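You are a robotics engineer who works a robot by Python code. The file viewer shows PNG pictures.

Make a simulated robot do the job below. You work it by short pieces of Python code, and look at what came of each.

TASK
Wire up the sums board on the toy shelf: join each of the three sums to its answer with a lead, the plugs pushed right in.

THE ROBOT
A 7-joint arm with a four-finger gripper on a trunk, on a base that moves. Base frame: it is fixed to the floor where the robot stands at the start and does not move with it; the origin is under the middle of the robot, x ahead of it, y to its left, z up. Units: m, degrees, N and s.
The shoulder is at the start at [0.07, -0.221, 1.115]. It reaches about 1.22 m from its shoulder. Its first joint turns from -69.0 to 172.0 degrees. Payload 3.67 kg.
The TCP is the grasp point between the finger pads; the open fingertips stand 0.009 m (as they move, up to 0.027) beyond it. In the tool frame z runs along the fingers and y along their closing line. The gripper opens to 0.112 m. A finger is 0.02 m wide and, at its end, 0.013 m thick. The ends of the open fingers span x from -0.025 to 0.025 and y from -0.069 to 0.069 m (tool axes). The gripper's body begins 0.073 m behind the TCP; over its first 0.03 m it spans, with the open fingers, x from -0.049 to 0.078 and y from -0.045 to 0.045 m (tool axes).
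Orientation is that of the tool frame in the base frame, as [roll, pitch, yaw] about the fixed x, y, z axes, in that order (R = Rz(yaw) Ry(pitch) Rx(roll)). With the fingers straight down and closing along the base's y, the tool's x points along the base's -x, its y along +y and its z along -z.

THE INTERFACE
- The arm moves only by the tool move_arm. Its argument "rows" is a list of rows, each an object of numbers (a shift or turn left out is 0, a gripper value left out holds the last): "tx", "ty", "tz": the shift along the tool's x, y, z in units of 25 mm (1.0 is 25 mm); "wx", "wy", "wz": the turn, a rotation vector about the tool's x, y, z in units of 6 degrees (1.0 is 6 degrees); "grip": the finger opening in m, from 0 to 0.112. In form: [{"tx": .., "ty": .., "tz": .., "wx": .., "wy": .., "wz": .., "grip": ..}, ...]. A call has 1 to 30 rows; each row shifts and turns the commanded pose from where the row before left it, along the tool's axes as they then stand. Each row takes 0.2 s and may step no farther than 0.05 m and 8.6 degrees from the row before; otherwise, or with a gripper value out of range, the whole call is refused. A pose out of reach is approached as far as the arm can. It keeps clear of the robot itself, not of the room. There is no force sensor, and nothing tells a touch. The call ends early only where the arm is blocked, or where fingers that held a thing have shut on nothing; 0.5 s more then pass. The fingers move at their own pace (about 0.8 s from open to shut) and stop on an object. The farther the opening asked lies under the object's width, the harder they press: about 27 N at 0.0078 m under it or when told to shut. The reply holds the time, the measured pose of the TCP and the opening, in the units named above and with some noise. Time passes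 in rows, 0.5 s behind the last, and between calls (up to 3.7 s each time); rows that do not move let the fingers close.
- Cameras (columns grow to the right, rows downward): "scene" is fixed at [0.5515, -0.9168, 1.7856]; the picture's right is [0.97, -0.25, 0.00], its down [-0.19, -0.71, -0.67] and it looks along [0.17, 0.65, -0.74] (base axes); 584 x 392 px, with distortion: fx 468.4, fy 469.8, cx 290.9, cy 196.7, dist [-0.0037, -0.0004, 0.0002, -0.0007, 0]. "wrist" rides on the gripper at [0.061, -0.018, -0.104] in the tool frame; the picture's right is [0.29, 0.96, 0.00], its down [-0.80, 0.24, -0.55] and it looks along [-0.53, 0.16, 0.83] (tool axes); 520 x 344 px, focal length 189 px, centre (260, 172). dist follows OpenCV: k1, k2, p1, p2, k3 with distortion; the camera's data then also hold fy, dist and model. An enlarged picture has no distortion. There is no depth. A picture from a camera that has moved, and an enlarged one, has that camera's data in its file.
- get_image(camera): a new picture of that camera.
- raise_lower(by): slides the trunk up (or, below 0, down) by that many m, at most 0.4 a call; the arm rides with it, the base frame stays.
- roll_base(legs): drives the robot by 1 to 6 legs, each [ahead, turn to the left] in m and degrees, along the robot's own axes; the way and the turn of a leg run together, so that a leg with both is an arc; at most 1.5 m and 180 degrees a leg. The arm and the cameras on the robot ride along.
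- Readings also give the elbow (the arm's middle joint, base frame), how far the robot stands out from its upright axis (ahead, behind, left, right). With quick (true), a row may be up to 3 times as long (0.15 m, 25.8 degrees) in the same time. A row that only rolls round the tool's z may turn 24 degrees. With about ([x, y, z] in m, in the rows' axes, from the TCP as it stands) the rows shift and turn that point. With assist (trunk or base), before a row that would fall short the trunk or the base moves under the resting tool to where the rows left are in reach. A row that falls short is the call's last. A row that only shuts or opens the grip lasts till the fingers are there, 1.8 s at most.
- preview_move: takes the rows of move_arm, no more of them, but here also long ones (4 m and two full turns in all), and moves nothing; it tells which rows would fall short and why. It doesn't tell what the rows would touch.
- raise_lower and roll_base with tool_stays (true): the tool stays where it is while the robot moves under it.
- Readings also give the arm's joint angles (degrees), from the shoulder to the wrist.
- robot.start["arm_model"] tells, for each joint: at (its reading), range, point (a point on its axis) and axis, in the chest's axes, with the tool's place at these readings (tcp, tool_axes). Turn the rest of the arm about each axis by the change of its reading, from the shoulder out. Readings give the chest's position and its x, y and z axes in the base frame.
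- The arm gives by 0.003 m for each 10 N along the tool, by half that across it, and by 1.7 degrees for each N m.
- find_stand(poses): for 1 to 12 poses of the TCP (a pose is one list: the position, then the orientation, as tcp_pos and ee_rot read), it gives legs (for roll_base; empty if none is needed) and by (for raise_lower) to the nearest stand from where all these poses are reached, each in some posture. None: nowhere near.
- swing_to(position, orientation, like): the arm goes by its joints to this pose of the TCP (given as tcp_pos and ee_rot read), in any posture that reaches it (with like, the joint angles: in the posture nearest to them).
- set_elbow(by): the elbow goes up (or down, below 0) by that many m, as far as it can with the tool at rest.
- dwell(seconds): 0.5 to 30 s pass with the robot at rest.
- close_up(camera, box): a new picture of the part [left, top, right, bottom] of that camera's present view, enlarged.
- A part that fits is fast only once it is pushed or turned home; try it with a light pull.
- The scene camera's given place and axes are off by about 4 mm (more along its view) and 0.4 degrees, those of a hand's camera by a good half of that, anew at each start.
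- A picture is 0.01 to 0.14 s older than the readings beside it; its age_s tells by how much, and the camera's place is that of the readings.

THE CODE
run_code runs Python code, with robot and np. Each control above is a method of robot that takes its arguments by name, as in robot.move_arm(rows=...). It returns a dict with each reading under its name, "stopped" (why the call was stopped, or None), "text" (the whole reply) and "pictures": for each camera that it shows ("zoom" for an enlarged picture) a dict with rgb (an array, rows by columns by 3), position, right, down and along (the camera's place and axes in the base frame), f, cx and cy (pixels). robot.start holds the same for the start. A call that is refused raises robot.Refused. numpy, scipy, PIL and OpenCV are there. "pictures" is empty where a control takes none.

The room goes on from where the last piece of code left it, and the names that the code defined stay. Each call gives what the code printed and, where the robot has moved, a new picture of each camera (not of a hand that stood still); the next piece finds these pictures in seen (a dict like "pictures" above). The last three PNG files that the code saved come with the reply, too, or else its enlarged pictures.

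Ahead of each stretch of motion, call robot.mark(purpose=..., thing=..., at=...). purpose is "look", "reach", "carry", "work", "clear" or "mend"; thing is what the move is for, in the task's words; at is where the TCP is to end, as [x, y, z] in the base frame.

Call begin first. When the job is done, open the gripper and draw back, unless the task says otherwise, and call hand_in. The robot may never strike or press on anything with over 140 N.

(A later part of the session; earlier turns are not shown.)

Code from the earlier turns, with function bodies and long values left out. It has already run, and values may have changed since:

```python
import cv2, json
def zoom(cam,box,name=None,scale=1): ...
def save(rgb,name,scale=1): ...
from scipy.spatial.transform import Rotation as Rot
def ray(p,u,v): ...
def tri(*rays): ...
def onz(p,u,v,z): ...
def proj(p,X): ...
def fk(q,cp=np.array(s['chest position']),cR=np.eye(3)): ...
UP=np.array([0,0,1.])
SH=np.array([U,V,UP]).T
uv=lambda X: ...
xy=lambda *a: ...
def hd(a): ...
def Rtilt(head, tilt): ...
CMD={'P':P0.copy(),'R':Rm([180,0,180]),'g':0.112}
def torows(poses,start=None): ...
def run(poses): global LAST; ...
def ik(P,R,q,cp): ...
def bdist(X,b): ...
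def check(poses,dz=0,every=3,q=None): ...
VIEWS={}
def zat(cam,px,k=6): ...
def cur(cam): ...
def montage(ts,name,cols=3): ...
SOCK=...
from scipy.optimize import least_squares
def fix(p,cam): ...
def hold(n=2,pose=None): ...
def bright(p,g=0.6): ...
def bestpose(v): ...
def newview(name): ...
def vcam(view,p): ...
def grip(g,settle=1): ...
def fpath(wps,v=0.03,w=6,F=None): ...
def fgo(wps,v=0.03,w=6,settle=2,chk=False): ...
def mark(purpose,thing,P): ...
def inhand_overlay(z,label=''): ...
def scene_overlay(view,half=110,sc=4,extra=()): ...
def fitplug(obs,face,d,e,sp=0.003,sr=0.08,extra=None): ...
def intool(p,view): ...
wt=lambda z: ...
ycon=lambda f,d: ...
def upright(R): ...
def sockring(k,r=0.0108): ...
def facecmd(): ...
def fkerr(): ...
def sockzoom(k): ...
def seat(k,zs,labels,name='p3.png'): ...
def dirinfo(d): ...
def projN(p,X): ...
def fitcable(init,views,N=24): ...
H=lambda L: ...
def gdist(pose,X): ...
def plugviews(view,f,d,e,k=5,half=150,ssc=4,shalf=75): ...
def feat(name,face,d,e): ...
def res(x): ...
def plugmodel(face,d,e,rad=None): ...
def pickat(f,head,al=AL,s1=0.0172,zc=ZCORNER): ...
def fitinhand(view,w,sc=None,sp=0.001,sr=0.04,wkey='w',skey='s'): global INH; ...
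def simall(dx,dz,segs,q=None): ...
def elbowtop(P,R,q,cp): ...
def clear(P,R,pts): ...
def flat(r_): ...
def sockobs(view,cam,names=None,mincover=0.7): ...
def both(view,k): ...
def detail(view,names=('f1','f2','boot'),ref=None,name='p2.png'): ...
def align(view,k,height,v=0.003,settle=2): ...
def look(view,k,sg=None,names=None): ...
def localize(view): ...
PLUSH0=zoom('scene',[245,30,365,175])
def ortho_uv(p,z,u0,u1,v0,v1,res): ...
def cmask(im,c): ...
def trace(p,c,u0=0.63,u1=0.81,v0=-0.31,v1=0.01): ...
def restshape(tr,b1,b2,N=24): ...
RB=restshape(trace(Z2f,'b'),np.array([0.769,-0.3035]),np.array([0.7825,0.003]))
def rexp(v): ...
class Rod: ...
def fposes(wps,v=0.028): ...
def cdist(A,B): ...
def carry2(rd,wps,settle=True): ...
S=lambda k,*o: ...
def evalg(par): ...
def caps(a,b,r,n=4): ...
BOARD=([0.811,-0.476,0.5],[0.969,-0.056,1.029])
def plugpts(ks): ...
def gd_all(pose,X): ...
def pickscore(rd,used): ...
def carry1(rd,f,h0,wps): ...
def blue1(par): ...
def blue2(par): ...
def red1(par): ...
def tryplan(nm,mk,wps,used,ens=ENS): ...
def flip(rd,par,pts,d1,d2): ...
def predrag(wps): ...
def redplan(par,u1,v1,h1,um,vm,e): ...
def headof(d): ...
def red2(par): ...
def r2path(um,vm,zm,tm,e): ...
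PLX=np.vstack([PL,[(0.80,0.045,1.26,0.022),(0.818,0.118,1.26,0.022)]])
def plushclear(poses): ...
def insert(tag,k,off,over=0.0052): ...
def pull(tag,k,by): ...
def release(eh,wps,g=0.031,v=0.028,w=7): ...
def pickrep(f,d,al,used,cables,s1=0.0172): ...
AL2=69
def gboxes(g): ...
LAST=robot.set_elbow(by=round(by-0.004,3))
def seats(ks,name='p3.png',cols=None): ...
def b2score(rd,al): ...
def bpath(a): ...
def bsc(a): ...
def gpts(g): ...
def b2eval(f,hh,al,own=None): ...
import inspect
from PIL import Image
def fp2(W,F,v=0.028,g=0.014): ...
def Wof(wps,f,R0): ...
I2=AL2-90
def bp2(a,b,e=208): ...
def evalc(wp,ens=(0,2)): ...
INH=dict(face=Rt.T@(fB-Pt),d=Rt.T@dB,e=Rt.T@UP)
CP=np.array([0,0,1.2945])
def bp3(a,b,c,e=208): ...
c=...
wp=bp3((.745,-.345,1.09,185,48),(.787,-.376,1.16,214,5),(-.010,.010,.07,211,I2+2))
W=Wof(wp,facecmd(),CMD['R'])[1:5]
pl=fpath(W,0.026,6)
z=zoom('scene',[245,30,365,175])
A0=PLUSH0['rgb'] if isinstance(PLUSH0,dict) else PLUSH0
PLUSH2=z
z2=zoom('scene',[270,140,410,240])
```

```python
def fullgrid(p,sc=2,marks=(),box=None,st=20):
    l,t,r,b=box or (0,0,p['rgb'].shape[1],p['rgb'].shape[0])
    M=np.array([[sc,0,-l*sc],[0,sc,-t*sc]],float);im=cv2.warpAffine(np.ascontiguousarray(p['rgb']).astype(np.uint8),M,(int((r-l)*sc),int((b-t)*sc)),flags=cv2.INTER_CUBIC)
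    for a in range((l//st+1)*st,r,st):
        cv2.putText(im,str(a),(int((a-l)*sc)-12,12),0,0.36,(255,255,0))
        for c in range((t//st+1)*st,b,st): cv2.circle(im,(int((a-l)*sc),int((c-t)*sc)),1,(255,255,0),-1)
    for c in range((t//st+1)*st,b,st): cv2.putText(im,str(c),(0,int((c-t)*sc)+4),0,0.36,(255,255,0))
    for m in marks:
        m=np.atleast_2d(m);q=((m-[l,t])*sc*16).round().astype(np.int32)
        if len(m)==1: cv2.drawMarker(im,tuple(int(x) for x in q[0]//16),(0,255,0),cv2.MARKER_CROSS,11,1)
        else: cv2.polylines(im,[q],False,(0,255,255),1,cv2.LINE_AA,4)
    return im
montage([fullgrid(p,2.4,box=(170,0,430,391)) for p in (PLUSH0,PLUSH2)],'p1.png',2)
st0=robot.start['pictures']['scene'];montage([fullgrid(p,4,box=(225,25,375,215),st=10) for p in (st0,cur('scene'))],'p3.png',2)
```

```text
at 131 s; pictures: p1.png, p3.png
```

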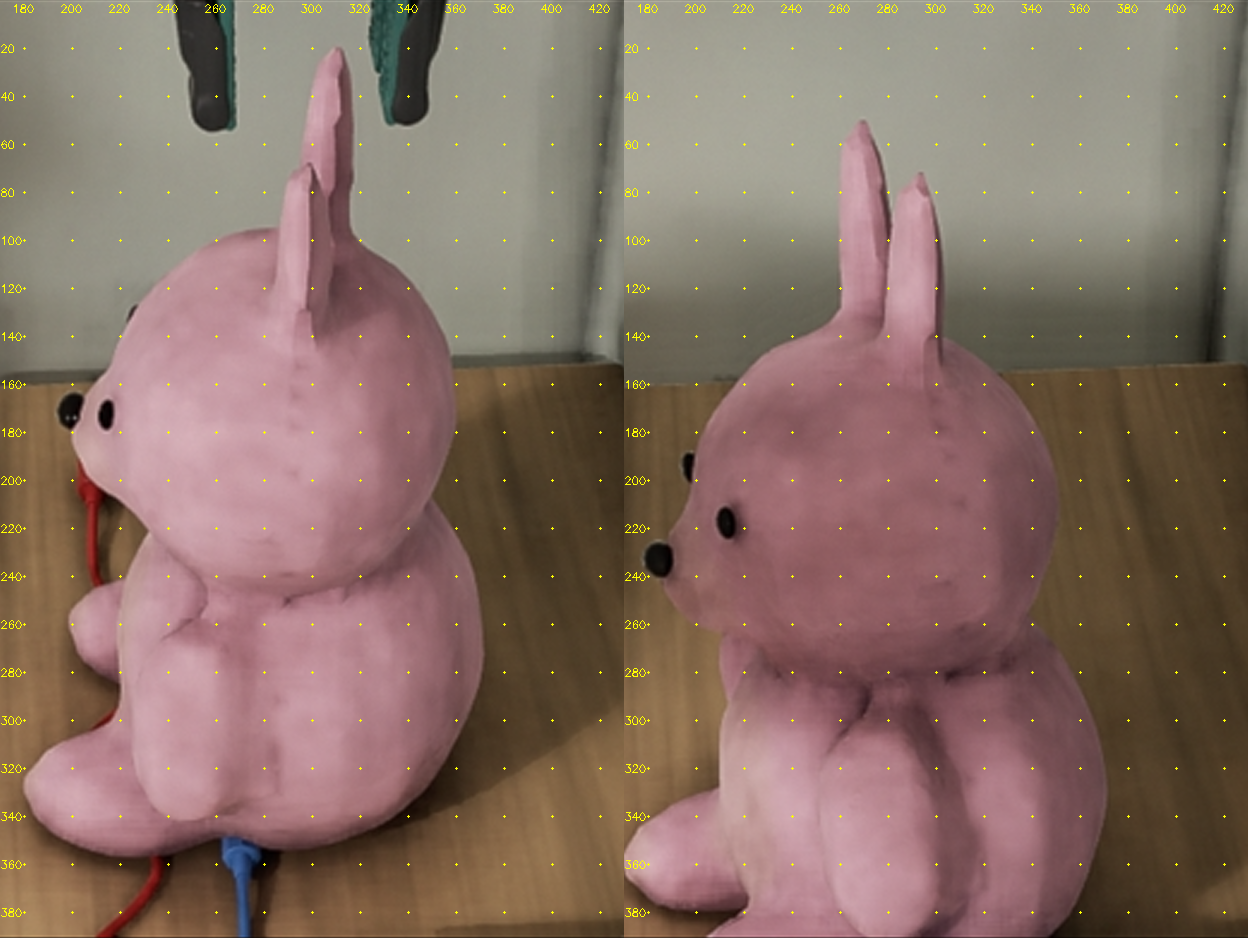

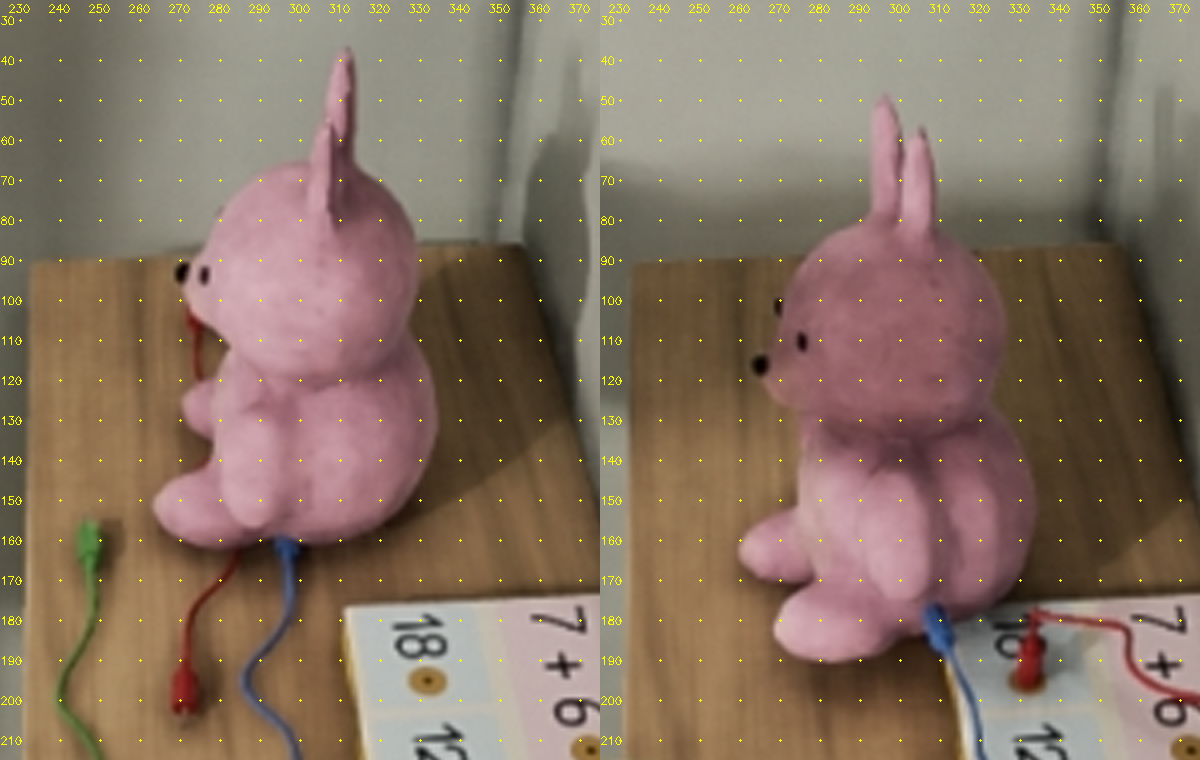

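```python
newview('B4');VIEWS['B4']['sg']=np.array([.002]*3+[.003]*3);sockobs('B4','wrist',['13','21','12'],mincover=0.4);localize('B4')
zb=zat('scene',(312,188),6);VIEWS['B4']['z']['b2']=zb;pb=bright(fix(zb,'scene'),0.75)
save(fullgrid(pb,3,box=(130,40,530,340)),'p1.png')
detail('B4',('f0','f1','f2','boot'))
zw=zat('wrist',(240,200),3);save(fullgrid(bright(zw,0.45),2.2),'p3.png');VIEWS['B4']['z']['c']=zw
```

```text
B4 13 [243.4 168.6] r 0.0109 cover 1.00 used
B4 21 [245.4 171.7] r 0.0109 cover 0.78 used
B4 12 [250.8 169.2] r 0.0108 cover 1.00 used
   loc [-1.5  0.1  0.3 -0.7 -0.   0.1] res [-0.2 -0.1  0.5  0.2 -0.2 -0.1]
{'f0': [271.8, 51.0], 'f1': [300.7, 68.3], 'f2': [304.9, 92.3], 'boot': [228.8, 294.4]}
at 131 s; pictures: p1.png, p2.png, p3.png
```

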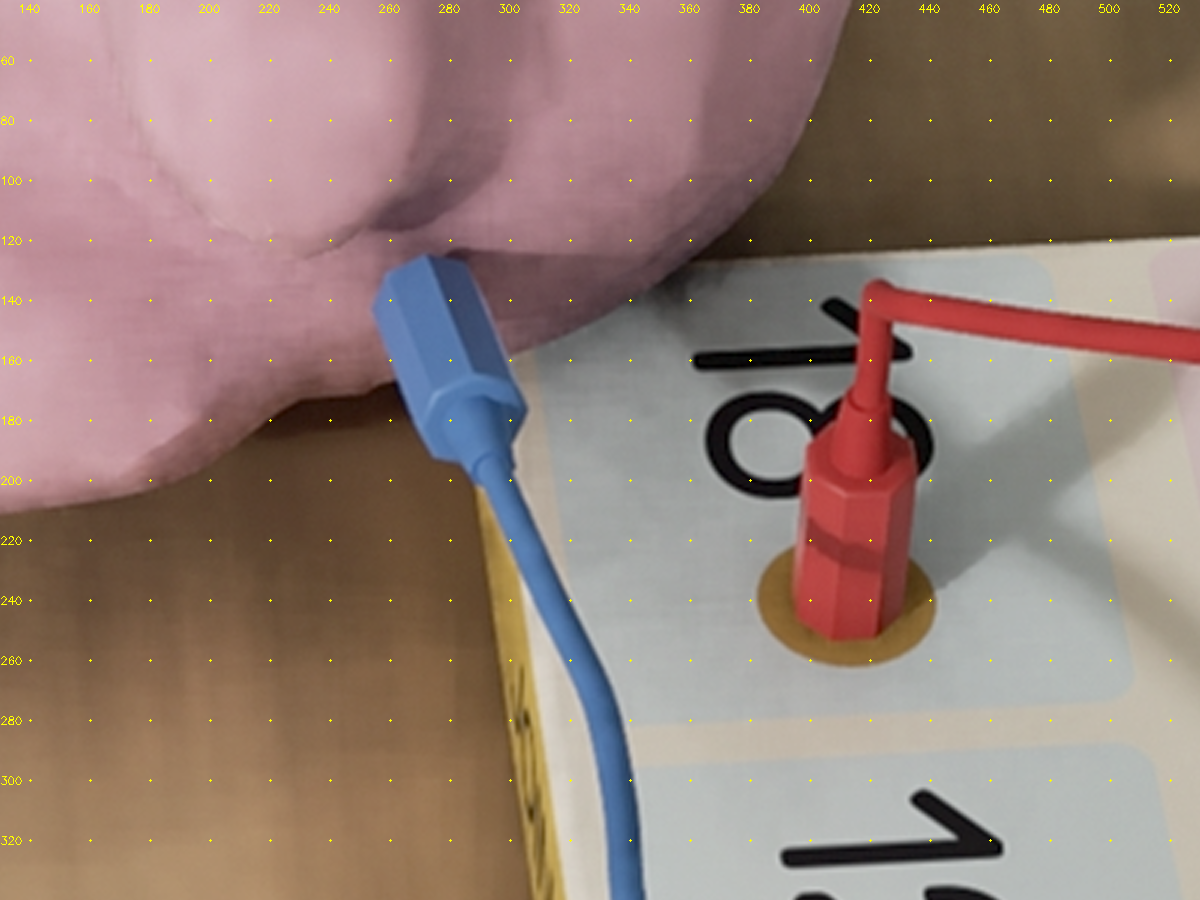

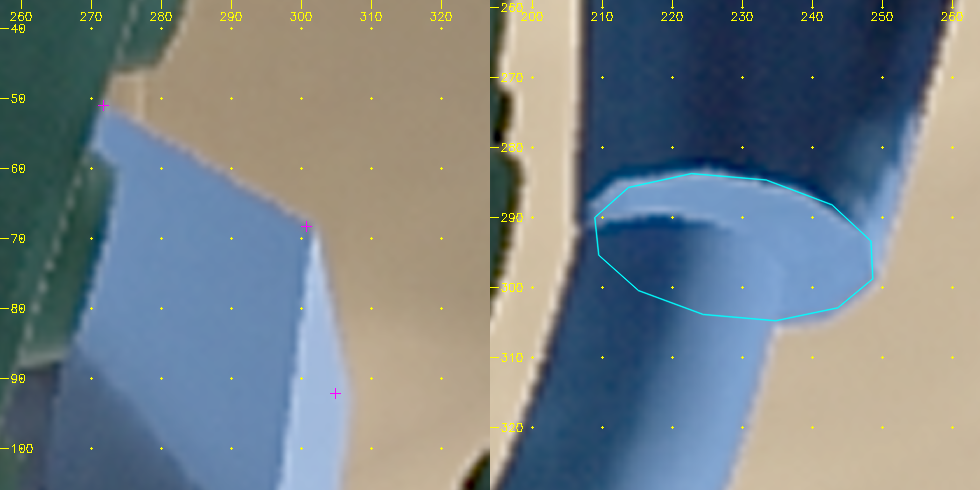

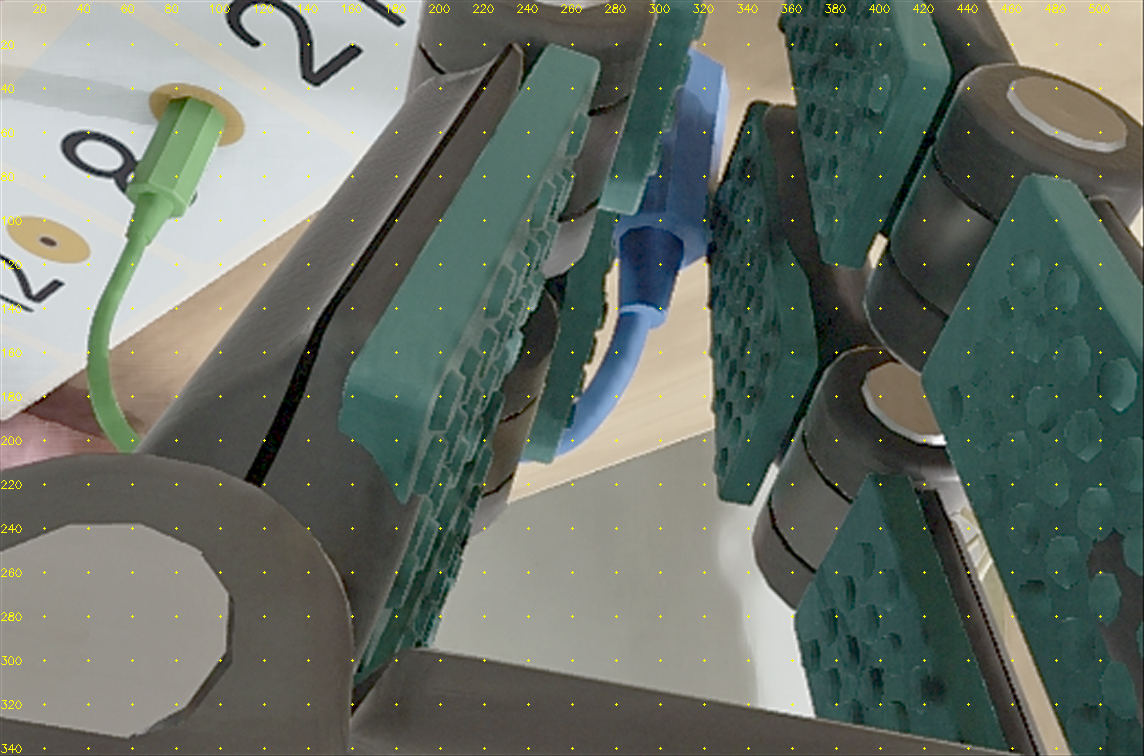

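```python
print(PLX);print([(k,list(v['z'].keys())) for k,v in VIEWS.items()])
c=xy(0.80,0.08,1.1);vis=[]
for k,v in VIEWS.items():
    if 'full' not in v: continue
    try: p=vcam(k,v['full'])
    except Exception as ex: print(k,ex);continue
    if (c-p['position'])@p['along']>0.05:
        px=proj(p,c)
        if 0<px[0]<520 and 0<px[1]<260: vis.append(k);print(k,px.round(0),uv(p['position']).round(2))
montage([fullgrid(VIEWS[k]['full'],1,box=(0,0,520,344),st=50) for k in vis[:9]],'p1.png',3)
```

```text
[[0.806  0.079  1.165  0.057 ]
 [0.745  0.092  1.145  0.02  ]
 [0.815  0.077  1.058  0.065 ]
 [0.78   0.042  1.018  0.021 ]
 [0.7607 0.0423 1.0187 0.021 ]
 [0.7413 0.0427 1.0193 0.021 ]
 [0.722  0.043  1.02   0.021 ]
 [0.79   0.12   1.018  0.021 ]
 [0.774  0.1293 1.0187 0.021 ]
 [0.758  0.1387 1.0193 0.021 ]
 [0.742  0.148  1.02   0.021 ]
 [0.775  0.04   1.09   0.02  ]
 [0.769  0.0357 1.0783 0.02  ]
 [0.763  0.0313 1.0667 0.02  ]
 [0.757  0.027  1.055  0.02  ]
 [0.795  0.13   1.09   0.02  ]
 [0.7907 0.1367 1.0783 0.02  ]
 [0.7863 0.1433 1.0667 0.02  ]
 [0.782  0.15   1.055  0.02  ]
 [0.8    0.045  1.26   0.022 ]
 [0.818  0.118  1.26   0.022 ]]
Traceback (most recent call last):
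  File "code109", line 1, in <module>
    print(PLX);print([(k,list(v['z'].keys())) for k,v in VIEWS.items()])
                              ~^^^^^
KeyError: 'z'
at 131 s; pictures: none, as the robot has not moved
```

```python
print([(k,list(v.get('z',{}).keys())) for k,v in VIEWS.items()])
c=xy(0.80,0.08,1.1);vis=[]
for k,v in VIEWS.items():
    if 'full' not in v: continue
    try: p=vcam(k,v['full'])
    except Exception as ex: print(k,ex);continue
    if (c-p['position'])@p['along']>0.05:
        px=proj(p,c)
        if 0<px[0]<520 and 0<px[1]<260: vis.append(k);print(k,px.round(0),uv(p['position']).round(2))
montage([fullgrid(VIEWS[k]['full'],1,box=(0,0,520,344),st=50) for k in vis[:9]],'p1.png',3)
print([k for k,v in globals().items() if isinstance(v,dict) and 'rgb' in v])
```

```text
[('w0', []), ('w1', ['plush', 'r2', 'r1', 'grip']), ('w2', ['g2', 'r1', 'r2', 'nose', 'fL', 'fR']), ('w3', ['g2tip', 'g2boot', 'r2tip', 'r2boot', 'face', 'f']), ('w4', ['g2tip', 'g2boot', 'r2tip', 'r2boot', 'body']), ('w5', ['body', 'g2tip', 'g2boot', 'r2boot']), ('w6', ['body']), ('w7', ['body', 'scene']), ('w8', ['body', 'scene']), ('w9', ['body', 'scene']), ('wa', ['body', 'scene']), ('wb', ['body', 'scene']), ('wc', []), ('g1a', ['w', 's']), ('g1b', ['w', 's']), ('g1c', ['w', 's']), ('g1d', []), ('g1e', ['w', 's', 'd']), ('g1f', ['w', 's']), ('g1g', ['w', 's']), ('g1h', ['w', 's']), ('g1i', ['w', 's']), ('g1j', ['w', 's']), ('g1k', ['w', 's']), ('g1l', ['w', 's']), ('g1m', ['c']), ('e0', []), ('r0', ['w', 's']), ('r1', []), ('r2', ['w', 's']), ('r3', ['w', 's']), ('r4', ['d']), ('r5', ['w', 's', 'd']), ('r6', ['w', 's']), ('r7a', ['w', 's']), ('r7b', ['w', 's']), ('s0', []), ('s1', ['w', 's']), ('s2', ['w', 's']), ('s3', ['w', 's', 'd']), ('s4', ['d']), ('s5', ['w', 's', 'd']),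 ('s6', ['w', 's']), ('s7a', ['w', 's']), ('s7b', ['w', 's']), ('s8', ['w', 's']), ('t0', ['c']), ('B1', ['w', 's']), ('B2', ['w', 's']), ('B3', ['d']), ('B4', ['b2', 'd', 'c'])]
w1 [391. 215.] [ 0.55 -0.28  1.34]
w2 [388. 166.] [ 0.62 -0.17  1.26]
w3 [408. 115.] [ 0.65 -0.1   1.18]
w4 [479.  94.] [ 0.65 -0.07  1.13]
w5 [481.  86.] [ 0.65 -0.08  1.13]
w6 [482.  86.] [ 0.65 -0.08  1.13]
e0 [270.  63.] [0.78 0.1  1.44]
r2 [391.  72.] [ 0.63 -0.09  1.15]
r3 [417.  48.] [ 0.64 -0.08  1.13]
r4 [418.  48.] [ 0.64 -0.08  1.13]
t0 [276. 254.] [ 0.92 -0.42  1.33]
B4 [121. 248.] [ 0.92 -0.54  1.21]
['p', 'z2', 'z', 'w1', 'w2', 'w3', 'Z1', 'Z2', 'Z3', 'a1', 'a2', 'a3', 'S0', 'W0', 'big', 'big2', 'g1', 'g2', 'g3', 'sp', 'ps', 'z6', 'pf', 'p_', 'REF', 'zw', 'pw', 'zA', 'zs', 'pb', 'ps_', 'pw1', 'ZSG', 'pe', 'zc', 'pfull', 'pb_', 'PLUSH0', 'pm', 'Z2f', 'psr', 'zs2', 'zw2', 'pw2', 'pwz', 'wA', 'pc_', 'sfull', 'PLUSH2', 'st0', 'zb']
at 131 s; pictures: p1.png
```

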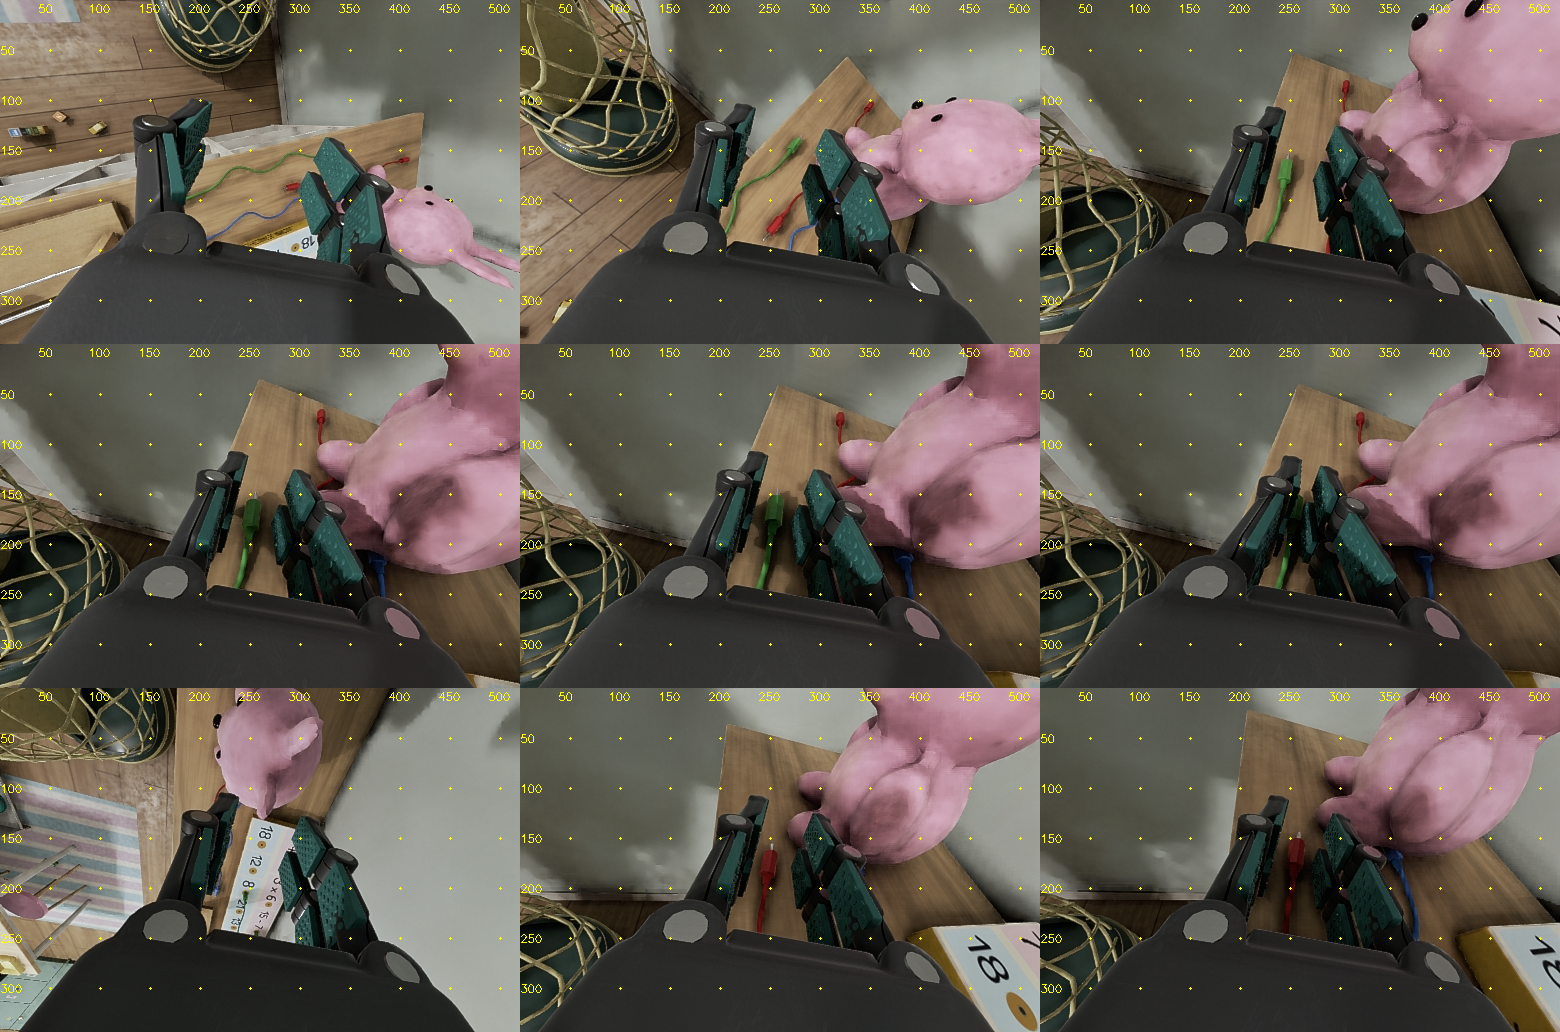

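```python
PV={k:vcam(k,VIEWS[k]['full']) for k in('w1','w2','w3','w4','e0','r2','r3')};PV['s']=fix(PLUSH0,'scene')
FE={'nose':{'s':(200,171),'w1':(428,187.5),'w2':(397,105),'w3':(379,20),'e0':(217,33)},'eyeN':{'s':(214,172.5),'w1':(429,203),'w2':(417,118),'e0':(218,66)},'eyeF':{'s':(226.5,132),'w2':(431,100),'w1':(449,200)},'earN':{'s':(299,68),'w1':(512,287),'e0':(262,130)},'earF':{'s':(310,20),'e0':(320,32)}}
PF={}
for n,o in FE.items():
    X,e=tri(*[ray(PV[k],*px) for k,px in o.items()]);PF[n]=uv(X);print(n,uv(X),e)
def pinkmask(p):
    a=p['rgb'].astype(float);r,g,b=a[...,0],a[...,1],a[...,2]
    m=((r>g*1.13)&(b>g*0.97)&(r<g*2.1)&(r>45)).astype(np.uint8)
    m=cv2.morphologyEx(m,cv2.MORPH_OPEN,np.ones((3,3)));n,l,st,_=cv2.connectedComponentsWithStats(m);k=1+np.argmax(st[1:,4]);return (l==k).astype(np.uint8)
PL3=fix(zoom('scene',[235,40,365,200]),'scene');PV['now']=PL3
def outline(p):
    c=max(cv2.findContours(pinkmask(p),cv2.RETR_EXTERNAL,cv2.CHAIN_APPROX_NONE)[0],key=len)[:,0].astype(float);return c
montage([fullgrid(PV[k],1,box=(100,0,520,391),st=50,marks=[outline(PV[k])]) for k in PV],'p1.png',3)
```

```text
nose [0.7248 0.0949 1.1515] [0.0004 0.0009 0.0002 0.0012 0.0004]
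eyeN [0.7361 0.0627 1.172 ] [0.0004 0.0007 0.0004 0.0005]
eyeF [0.7496 0.1212 1.1713] [0.0006 0.0002 0.0006]
earN [0.7991 0.0397 1.2782] [0.0021 0.0016 0.0012]
earF [0.8162 0.1169 1.2757] [0.0001 0.0001]
at 131 s; pictures: p1.png
```

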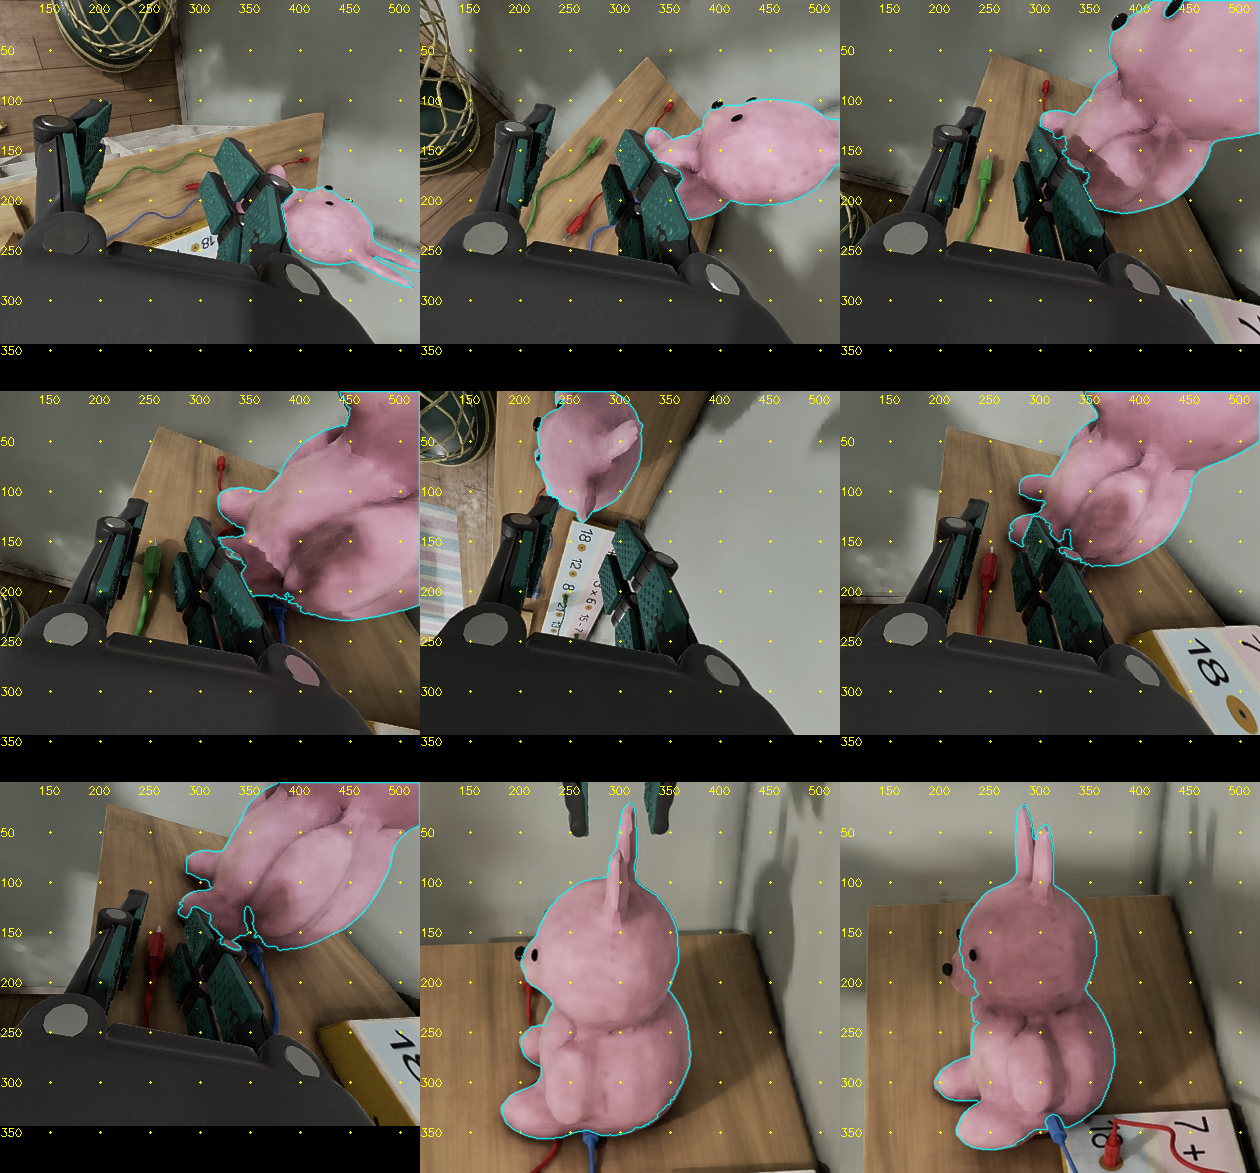

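```python
def rays(p,px):
    d=np.outer((px[:,0]-p['cx'])/p['f'],p['right'])+np.outer((px[:,1]-p['cy'])/p.get('fy',p['f']),p['down'])+np.array(p['along'])
    return uv(p['position']),(d/np.linalg.norm(d,axis=1)[:,None])@SH
def goodline(k,p,step=6):
    c=outline(p)[::step];a=p['rgb'].astype(float);Hh,Ww=a.shape[:2]
    ok=(c[:,0]>2)&(c[:,0]<Ww-3)&(c[:,1]>2)&(c[:,1]<Hh-3)
    bad=((a[...,1]>a[...,0]*1.15)|(a[...,2]>a[...,0]*1.2)).astype(np.uint8);bad=cv2.dilate(cv2.morphologyEx(bad,cv2.MORPH_OPEN,np.ones((3,3))),np.ones((25,25) if Ww==520 else (9,9)))
    return c[ok&(bad[c[:,1].astype(int),c[:,0].astype(int)]==0)]
OL={k:goodline(k,PV[k]) for k in PV};c=OL['now'];OL['now']=c[~((c[:,0]<250)&(c[:,1]>160)&(c[:,1]<250))]
RY={k:rays(PV[k],OL[k]) for k in PV}
# plush frame: origin on shelf under body, x = backwards(+u), y=+v
def parts(m):
    out=[(np.array([0,0,m[0]]),m[1:4],np.eye(3)),(np.array([m[4],0,m[5]]),m[6:9],np.eye(3)),(np.array([m[9],0,m[10]]),m[11:14],np.eye(3))]
    for i in(14,23,32):
        for sg in(1,-1):
            M=np.diag([1,sg,1]);out.append((M@m[i:i+3],m[i+3:i+6],M@Rot.from_rotvec(m[i+6:i+9]*10).as_matrix()@M))
    return out
m0=np.array([.06,.062,.065,.068,-.01,.165,.057,.062,.055,-.062,.146,.022,.025,.02, -.052,.047,.02,.045,.022,.02,0,0,-.025, -.025,.058,.075,.02,.019,.042,.02,.03,0, -.004,.034,.24,.007,.015,.04,-.012,0,0])
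def sil(ry,prt,t,R):
    o,d=ry;o=R.T@(o-t);d=d@R;D=[]
    for c,a,Q in prt:
        o2=Q.T@(o-c)/a;d2=d@Q/a;d2/=np.linalg.norm(d2,axis=1)[:,None];x=o2-(d2@o2)[:,None]*d2;n=np.linalg.norm(x,axis=1)+1e-9
        D.append((n-1)/np.linalg.norm(x/n[:,None]/a,axis=1))
    return np.min(D,0)
NOWF={'nose':(184.5,233),'eyeN':(213,217.5),'eyeF':(198,195),'earN':(293.5,72),'earF':(269.5,50)};P2f=fix(PLUSH2,'scene')
def unp(x):
    t0=np.r_[x[41:43],1.0];R0=Rot.from_rotvec([x[50],0,x[43]]).as_matrix();return x[:41],t0,R0,t0+x[44:47],Rot.from_rotvec(x[47:50]).as_matrix()@R0
def res(x):
    m,t0,R0,t1,R1=unp(x);prt=parts(m);r=[sil(RY[k],prt,*((t1,R1) if k=='now' else (t0,R0)))/0.0015 for k in RY]
    r+=[(proj(P2f,xy(t1+R1@R0.T@(PF[n]-t0)))-px)/1.0 for n,px in NOWF.items()]
    return np.concatenate(r+[(m-m0)/0.012,[x[50]/0.03]])
so=least_squares(res,np.r_[m0,.812,.076,-.225,0,-.07,0,-.1,0,.5,0],loss='cauchy',x_scale=0.01);PM,PT0,PR0,PT1,PR1=unp(so.x);PRT=parts(PM)
print(PM.round(3),PT0,so.x[50],PT1,np.degrees(so.x[47:50]),'up',PR1[:,2],so.fun[-52:-42].round(1))
sph=np.random.default_rng(0).normal(size=(1500,3));sph/=np.linalg.norm(sph,axis=1)[:,None]
def plushpts(t,R): return [t+(c+(sph*a)@Q.T)@R.T for c,a,Q in PRT]
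def plushlines(p,t,R):
    L=[]
    for X in plushpts(t,R):
        q=projN(p,X@SH.T).astype(np.float32);hh=cv2.convexHull(q)[:,0];L.append(np.vstack([hh,hh[:1]]))
    return L
for nm,X,X0 in zip(['body','head','snout','legF','legN','armF','armN','earF','earN'],plushpts(PT1,PR1),plushpts(PT0,PR0)): print(nm,X0.mean(0).round(3),X0[:,2].min().round(3),'now',X.mean(0).round(3),X[:,2].min().round(3),'board',bdist(X@SH.T,BOARD).min().round(3))
montage([fullgrid(PV['s'],2.2,box=(150,0,420,391),marks=plushlines(PV['s'],PT0,PR0)),fullgrid(PL3,2.2,box=(150,0,420,391),marks=plushlines(PL3,PT1,PR1))],'p1.png',2)
```

```text
[ 0.055  0.067  0.077  0.071 -0.01   0.16   0.06   0.069  0.059 -0.061  0.146  0.021  0.027  0.02  -0.057  0.047  0.016  0.039  0.026  0.021 -0.006
 -0.007 -0.002 -0.025  0.065  0.082  0.027  0.022  0.035  0.017  0.026 -0.002 -0.001  0.029  0.228  0.009  0.013  0.051 -0.013  0.001 -0.   ] [0.8072 0.0789 1.    ] 0.013252862755037554 [ 0.7975 -0.0186  1.0066] [-17.407    1.3143  23.2192] up [-0.0345  0.2834  0.9584] [ 0.   0.3 -0.5  0.4 -0.9 -0.5 -0.6  0.9 -3.5  2.9]
body [0.805 0.079 1.056] 0.984 now [ 0.793 -0.003  1.06 ] 0.988 board 0.0
head [0.795 0.08  1.161] 1.101 now [0.78  0.025 1.161] 1.101 board 0.097
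snout [0.747 0.091 1.146] 1.125 now [0.732 0.011 1.147] 1.126 board 0.136
legF [0.761 0.138 1.016] 0.995 now [0.731 0.02  1.009] 0.987 board 0.079
legN [0.74  0.045 1.015] 0.993 now [ 0.749 -0.069  1.036] 1.014 board 0.024
armF [0.796 0.147 1.083] 1.049 now [0.758 0.061 1.067] 1.033 board 0.11
armN [0.768 0.02  1.082] 1.047 now [ 0.781 -0.061  1.105] 1.072 board 0.05
earF [0.812 0.104 1.229] 1.178 now [0.783 0.073 1.217] 1.17 board 0.18
earN [0.799 0.048 1.228] 1.177 now [0.794 0.019 1.234] 1.183 board 0.169
at 131 s; pictures: p1.png
```

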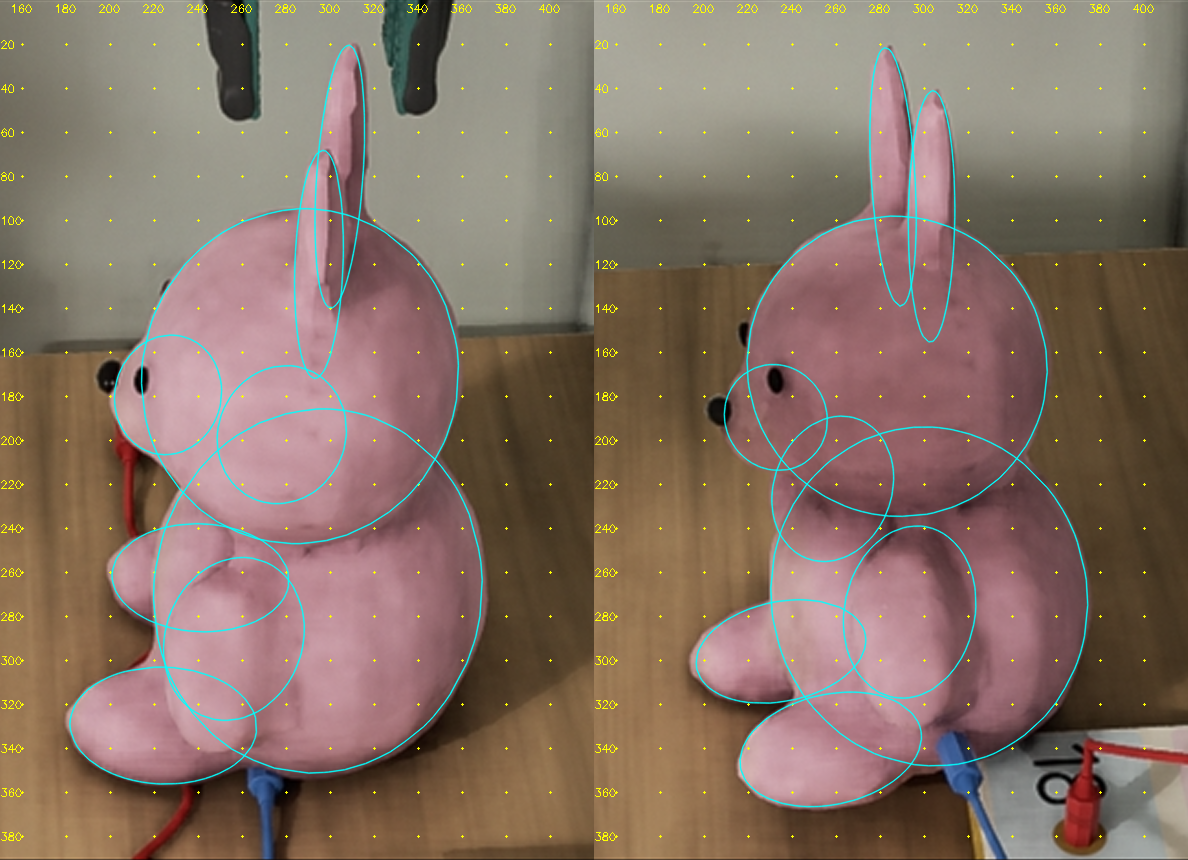

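```python
pz=fix(zb,'scene');o=uv(pz['position']);print(o)
for nm,px in(('face',(270,139)),('rear',(289,180)),('boot',(293.5,196))):
    print(nm,[uv(onz(pz,*px,z_)).round(3).tolist() for z_ in(1.03,1.04,1.05,1.06,1.07)])
dv=(o-PT1)/np.linalg.norm(o-PT1)
for sh in(0,0.012):
    t1=PT1+sh*dv;o_,d_=rays(pz,np.array([[270,139.]]));T=np.linspace(1.0,1.2,400);X=o_+T[:,None]*d_;x=(X-t1)@PR1
    ins=np.min([np.linalg.norm((x-c)@Q/a,axis=1) for c,a,Q in PRT],0)<1;i=np.argmax(ins);print(sh,t1,'surface',X[i],'in plush frame',x[i])
    for nm,X0 in(('boot',(0.782,0.003,1.007)),('face',(0.7845,0.039,1.007)),('tip',(0.7855,0.052,1.007))):
        x0=PR0.T@(np.array(X0)-PT0);X1=t1+PR1@x0;print('   ',nm,x0,X1,proj(pz,xy(X1)).round(0))
save(fullgrid(bright(pz,0.6),9,box=(235,105,345,215),st=10),'p1.png')
z=zat('wrist',(135,212),6);save(fullgrid(bright(z,0.45),2.2),'p3.png');VIEWS['B4']['z']['pl']=z
pwz=vcam('B4',z);print([proj(pwz,onz(pz,270,139,z_)).round(0) for z_ in(1.03,1.05,1.07)])
```

```text
[ 0.7085 -0.8077  1.7879]
face [[0.801, -0.064, 1.03], [0.8, -0.074, 1.04], [0.799, -0.084, 1.05], [0.797, -0.093, 1.06], [0.796, -0.103, 1.07]]
rear [[0.806, -0.086, 1.03], [0.805, -0.096, 1.04], [0.804, -0.105, 1.05], [0.802, -0.115, 1.06], [0.801, -0.124, 1.07]]
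boot [[0.807, -0.094, 1.03], [0.806, -0.104, 1.04], [0.805, -0.113, 1.05], [0.803, -0.123, 1.06], [0.802, -0.132, 1.07]]
0 [ 0.7975 -0.0186  1.0066] surface [ 0.7995 -0.0763  1.0426] in plush frame [-0.0093 -0.0649  0.0181]
    boot [-0.0081 -0.0795  0.008 ] [ 0.8038 -0.0926  1.0371] [285. 180.]
    face [-0.0135 -0.0438  0.0076] [ 0.792  -0.0602  1.0265] [245. 139.]
    tip [-0.0153 -0.0309  0.0074] [ 0.7878 -0.0484  1.0227] [232. 125.]
0.012 [ 0.7965 -0.0271  1.015 ] surface [ 0.7984 -0.0851  1.0515] in plush frame [-0.0095 -0.0652  0.0185]
    boot [-0.0081 -0.0795  0.008 ] [ 0.8028 -0.1011  1.0455] [285. 181.]
    face [-0.0135 -0.0438  0.0076] [ 0.791  -0.0687  1.035 ] [245. 140.]
    tip [-0.0153 -0.0309  0.0074] [ 0.7869 -0.0569  1.0311] [232. 125.]
[array([380., 157.]), array([384., 194.]), array([389., 236.])]
at 131 s; pictures: p1.png, p3.png
```

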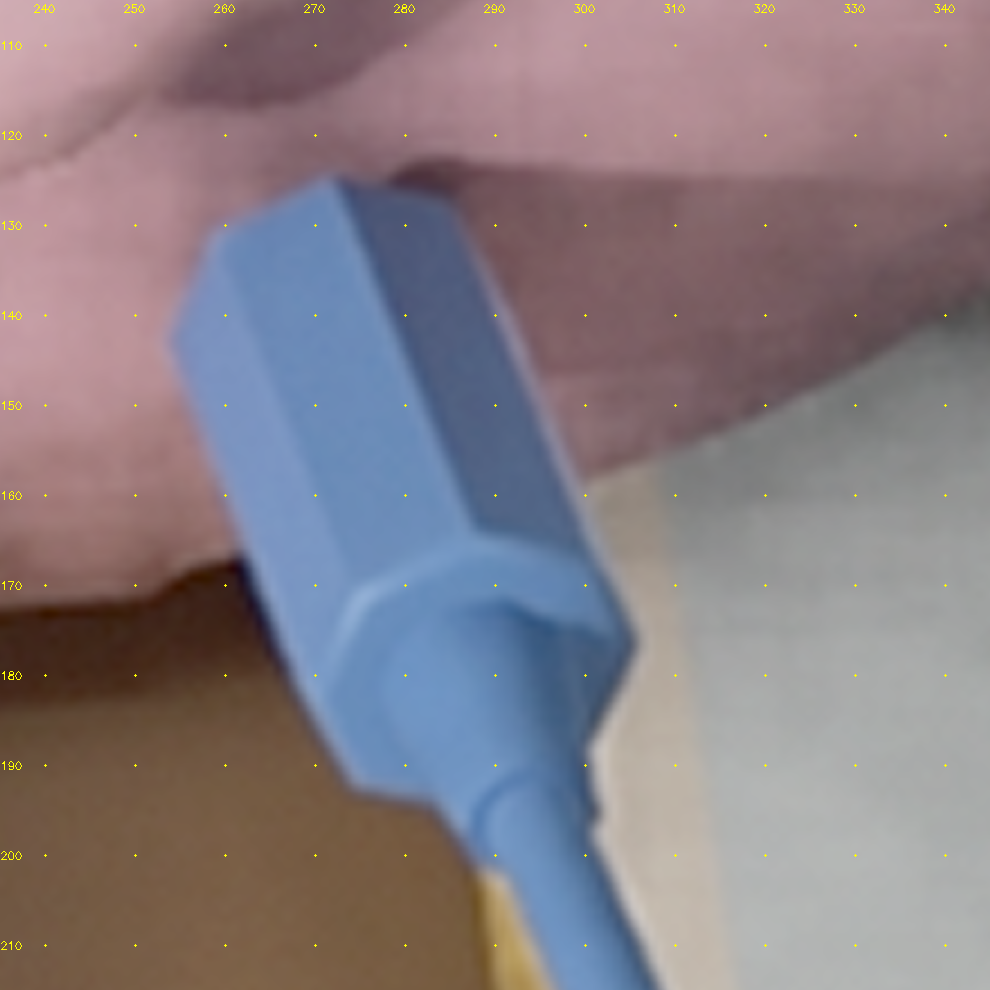

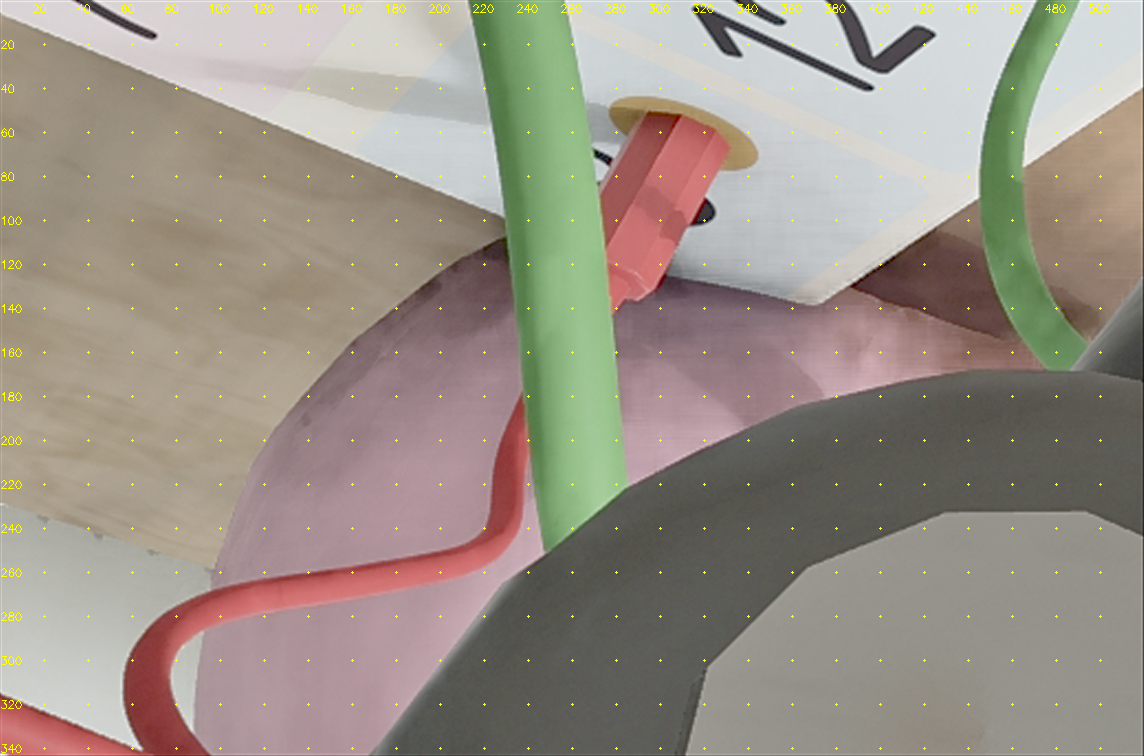

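```python
print('RB len',np.linalg.norm(np.diff(RB,axis=0),axis=1).sum(),RB[0],RB[-1])
wpx=np.array([(98,330),(97,270),(101,235),(110,212),(125,188),(145,163),(170,141),(200,120),(226,108),(395,132),(420,141),(448,150)],float)
RY['now2']=rays(pwz,wpx)
def res(x):
    m,t0,R0,t1,R1=unp(x);prt=parts(m);r=[sil(RY[k],prt,*((t1,R1) if k[:3]=='now' else (t0,R0)))/(0.0015 if k!='now2' else 0.001) for k in RY]
    r+=[(proj(P2f,xy(t1+R1@R0.T@(PF[n]-t0)))-px)/1.0 for n,px in NOWF.items()]
    return np.concatenate(r+[(m-m0)/0.012,[x[50]/0.03]])
print((sil(RY['now2'],PRT,PT1,PR1)*1000).round(1))
so=least_squares(res,so.x,loss='soft_l1',x_scale=0.01,max_nfev=5);so=least_squares(res,so.x,loss='cauchy',x_scale=0.01);PM,PT0,PR0,PT1,PR1=unp(so.x);PRT=parts(PM);PX=so.x.copy()
print(PT0,PT1,np.degrees(so.x[47:50]),(sil(RY['now2'],PRT,PT1,PR1)*1000).round(1))
for nm,X,X0 in zip(['body','head','snout','legF','legN','armF','armN','earF','earN'],plushpts(PT1,PR1),plushpts(PT0,PR0)): print(nm,X0.mean(0).round(3),X0[:,2].min().round(3),'now',X.mean(0).round(3),X[:,2].min().round(3))
o_,d_=rays(pz,np.array([[270,139.]]));T=np.linspace(0.95,1.2,500);X=o_+T[:,None]*d_;x=(X-PT1)@PR1
i=np.argmax(np.min([np.linalg.norm((x-c)@Q/a,axis=1) for c,a,Q in PRT],0)<1);print('surface',X[i],x[i])
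fA=xy(X[i-4]);dA=hd(12)*np.cos(.3)-UP*np.sin(.3)
ob=[(pz,'f0',(272,124.5),1),(pz,'f1',(285,127.5),1),(pz,'f7',(259,131),1),(pz,'f6',(254,142),1),(pz,'r0',(288,164),1),(pz,'r1',(300.5,167),1),(pz,'r7',(274.5,170.5),1),(pz,'r2',(305.5,177),1),(pz,'boot',(294.5,196.5),1)]
fA,dA,eA=fitplug(ob,fA,dA,UP,0.002,0.3);print(uv(fA),uv(dA),headof(dA),np.degrees(np.arcsin(-dA[2])))
b1=facecmd()-0.036*CMD['R']@INH['d'];b2=fA-0.036*dA;print(uv(b1),uv(b2),np.linalg.norm(b1-b2),np.linalg.norm(SOCK['13']+[0,0,.036]-b2))
```

```text
RB len 0.3339460679717007 [ 0.769  -0.3035] [0.7825 0.003 ]
[ -1.   -0.2   1.9   2.6   2.8   3.2   2.9   3.    2.4 -10.   -7.3  -1.9]
[0.8074 0.0793 1.    ] [ 0.7983 -0.0139  1.0031] [-17.544    1.2604  23.36  ] [ -0.4  -0.7   0.9   1.3   1.2   1.2   0.8   0.6  -0.1 -11.6  -8.5  -2.5]
body [0.805 0.079 1.055] 0.983 now [0.794 0.002 1.056] 0.984
head [0.795 0.08  1.161] 1.101 now [0.781 0.03  1.157] 1.097
snout [0.747 0.091 1.146] 1.125 now [0.732 0.016 1.144] 1.123
legF [0.761 0.138 1.016] 0.994 now [0.732 0.024 1.005] 0.982
legN [0.74  0.046 1.015] 0.992 now [ 0.749 -0.065  1.032] 1.01
armF [0.796 0.149 1.083] 1.048 now [0.758 0.067 1.063] 1.028
armN [0.767 0.019 1.081] 1.046 now [ 0.782 -0.058  1.101] 1.068
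earF [0.812 0.104 1.229] 1.177 now [0.784 0.078 1.214] 1.166
earN [0.799 0.048 1.228] 1.176 now [0.794 0.023 1.23 ] 1.179
surface [ 0.8001 -0.0717  1.0379] [-0.0096 -0.0646  0.017 ]
res [ 0.   0.4 -0.6  0.1  0.5 -0.2  0.2 -0.2 -0.2  0.3 -0.2 -0.1  0.5 -0.3 -0.2 -0.5  0.   0.2] sd [0.0005 0.0013 0.0014 0.0121 0.0301 0.0098]
[ 0.8004 -0.0744  1.0403] [-0.1395  0.9786 -0.1512] 8.114482476824438 8.695961981479378
[ 0.8412 -0.4437  1.1352] [ 0.8055 -0.1096  1.0458] 0.3477586464322743 0.34880940264413507
at 131 s; pictures: none, as the robot has not moved
```

```python
fitinhand('B4',{'f0':(272,51.3),'f1':(302,68.5),'f2':(307,92.5),'boot':(228.5,294.6)},None,0.0005,0.02,wkey='d')
Rins=upright(Rtilt(208,I2));Pf=SOCK['13']-Rins@INH['face']-[0,0,0.004]
q=np.array(LAST['joint angles']);q,pts,e=ik(CMD['P'],CMD['R'],q,CP);z0=pts[3,2]
for it in range(45):
    if it%4==0:
        qq,pp_,e=ik(Pf,Rins,q,CP);print(round(pts[3,2]-z0,3),q.round(0),uv(pts[3]).round(2),'final',qq.round(0),clear(Pf,Rins,pp_))
    p,Rr,pts,axs=fk(q,CP);J=np.vstack([np.cross(axs,p-pts).T,axs.T]);n=np.linalg.svd(J)[2][-1];n*=-np.sign(n[2])
    q,pts,e=ik(CMD['P'],CMD['R'],q+2*n,CP)
```

```text
res [ 0.6  0.  -0.1 -0.  -0.5 -0.   0.2  0. ] sd [0.0003 0.0001 0.0004 0.0098 0.0118 0.0146]
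{'face': array([-0.0138, -0.0001,  0.042 ]), 'd': array([ 0.3609, -0.0007,  0.9326]), 'e': array([ 0.9333, -0.021 , -0.3585])}
0.0 [ 134.   52.   17.   72.  -34.  -77. -120.] [ 0.44 -0.55  1.5 ] final [ 126.   52.   19.   69.  -31.  -74. -122.] {'post': 0.07, 'abacus': -0.006, 'wall': 0.022}
0.016 [ 135.   49.   12.   72.  -30.  -75. -123.] [ 0.44 -0.54  1.52] final [ 127.   50.   14.   69.  -27.  -72. -124.] {'post': 0.066, 'abacus': -0.001, 'wall': 0.022}
0.031 [ 136.   46.    7.   72.  -25.  -74. -126.] [ 0.45 -0.52  1.53] final [ 128.   47.    9.   69.  -22.  -71. -127.] {'post': 0.063, 'abacus': 0.004, 'wall': 0.022}
0.045 [ 136.   43.    3.   72.  -20.  -73. -129.] [ 0.46 -0.5   1.55] final [ 128.   45.    5.   69.  -18.  -70. -129.] {'post': 0.059, 'abacus': 0.009, 'wall': 0.022}
0.056 [ 136.   40.   -2.   72.  -15.  -72. -132.] [ 0.46 -0.48  1.56] final [ 129.   42.    1.   69.  -13.  -69. -132.] {'post': 0.055, 'abacus': 0.013, 'wall': 0.022}
0.066 [ 136.   37.   -6.   72.  -10.  -71. -135.] [ 0.47 -0.46  1.57] final [ 129.   39.   -3.   69.   -7.  -69. -135.] {'post': 0.051, 'abacus': 0.017, 'wall': 0.022}
0.074 [ 136.   34.  -10.   72.   -4.  -71. -138.] [ 0.48 -0.44  1.58] final [ 128.   37.   -7.   69.   -2.  -69. -139.] {'post': 0.046, 'abacus': 0.021, 'wall': 0.022}
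0.08 [ 135.   31.  -14.   72.    1.  -71. -142.] [ 0.49 -0.42  1.58] final [ 128.   34.  -11.   69.    3.  -69. -142.] {'post': 0.042, 'abacus': 0.024, 'wall': 0.022}
0.083 [ 134.   28.  -18.   72.    6.  -71. -145.] [ 0.5  -0.39  1.58] final [ 127.   31.  -15.   69.    8.  -69. -145.] {'post': 0.038, 'abacus': 0.026, 'wall': 0.022}
0.084 [ 133.   26.  -21.   72.   11.  -71. -149.] [ 0.51 -0.37  1.59] final [ 126.   29.  -19.   69.   14.  -70. -148.] {'post': 0.034, 'abacus': 0.028, 'wall': 0.022}
0.083 [ 132.   23.  -25.   72.   17.  -72. -152.] [ 0.52 -0.35  1.58] final [ 125.   26.  -23.   69.   19.  -70. -151.] {'post': 0.03, 'abacus': 0.029, 'wall': 0.022}
0.08 [ 130.   20.  -29.   72.   22.  -73. -155.] [ 0.53 -0.33  1.58] final [ 123.   23.  -27.   69.   24.  -72. -154.] {'post': 0.026, 'abacus': 0.03, 'wall': 0.022}
at 131 s; pictures: none, as the robot has not moved
```

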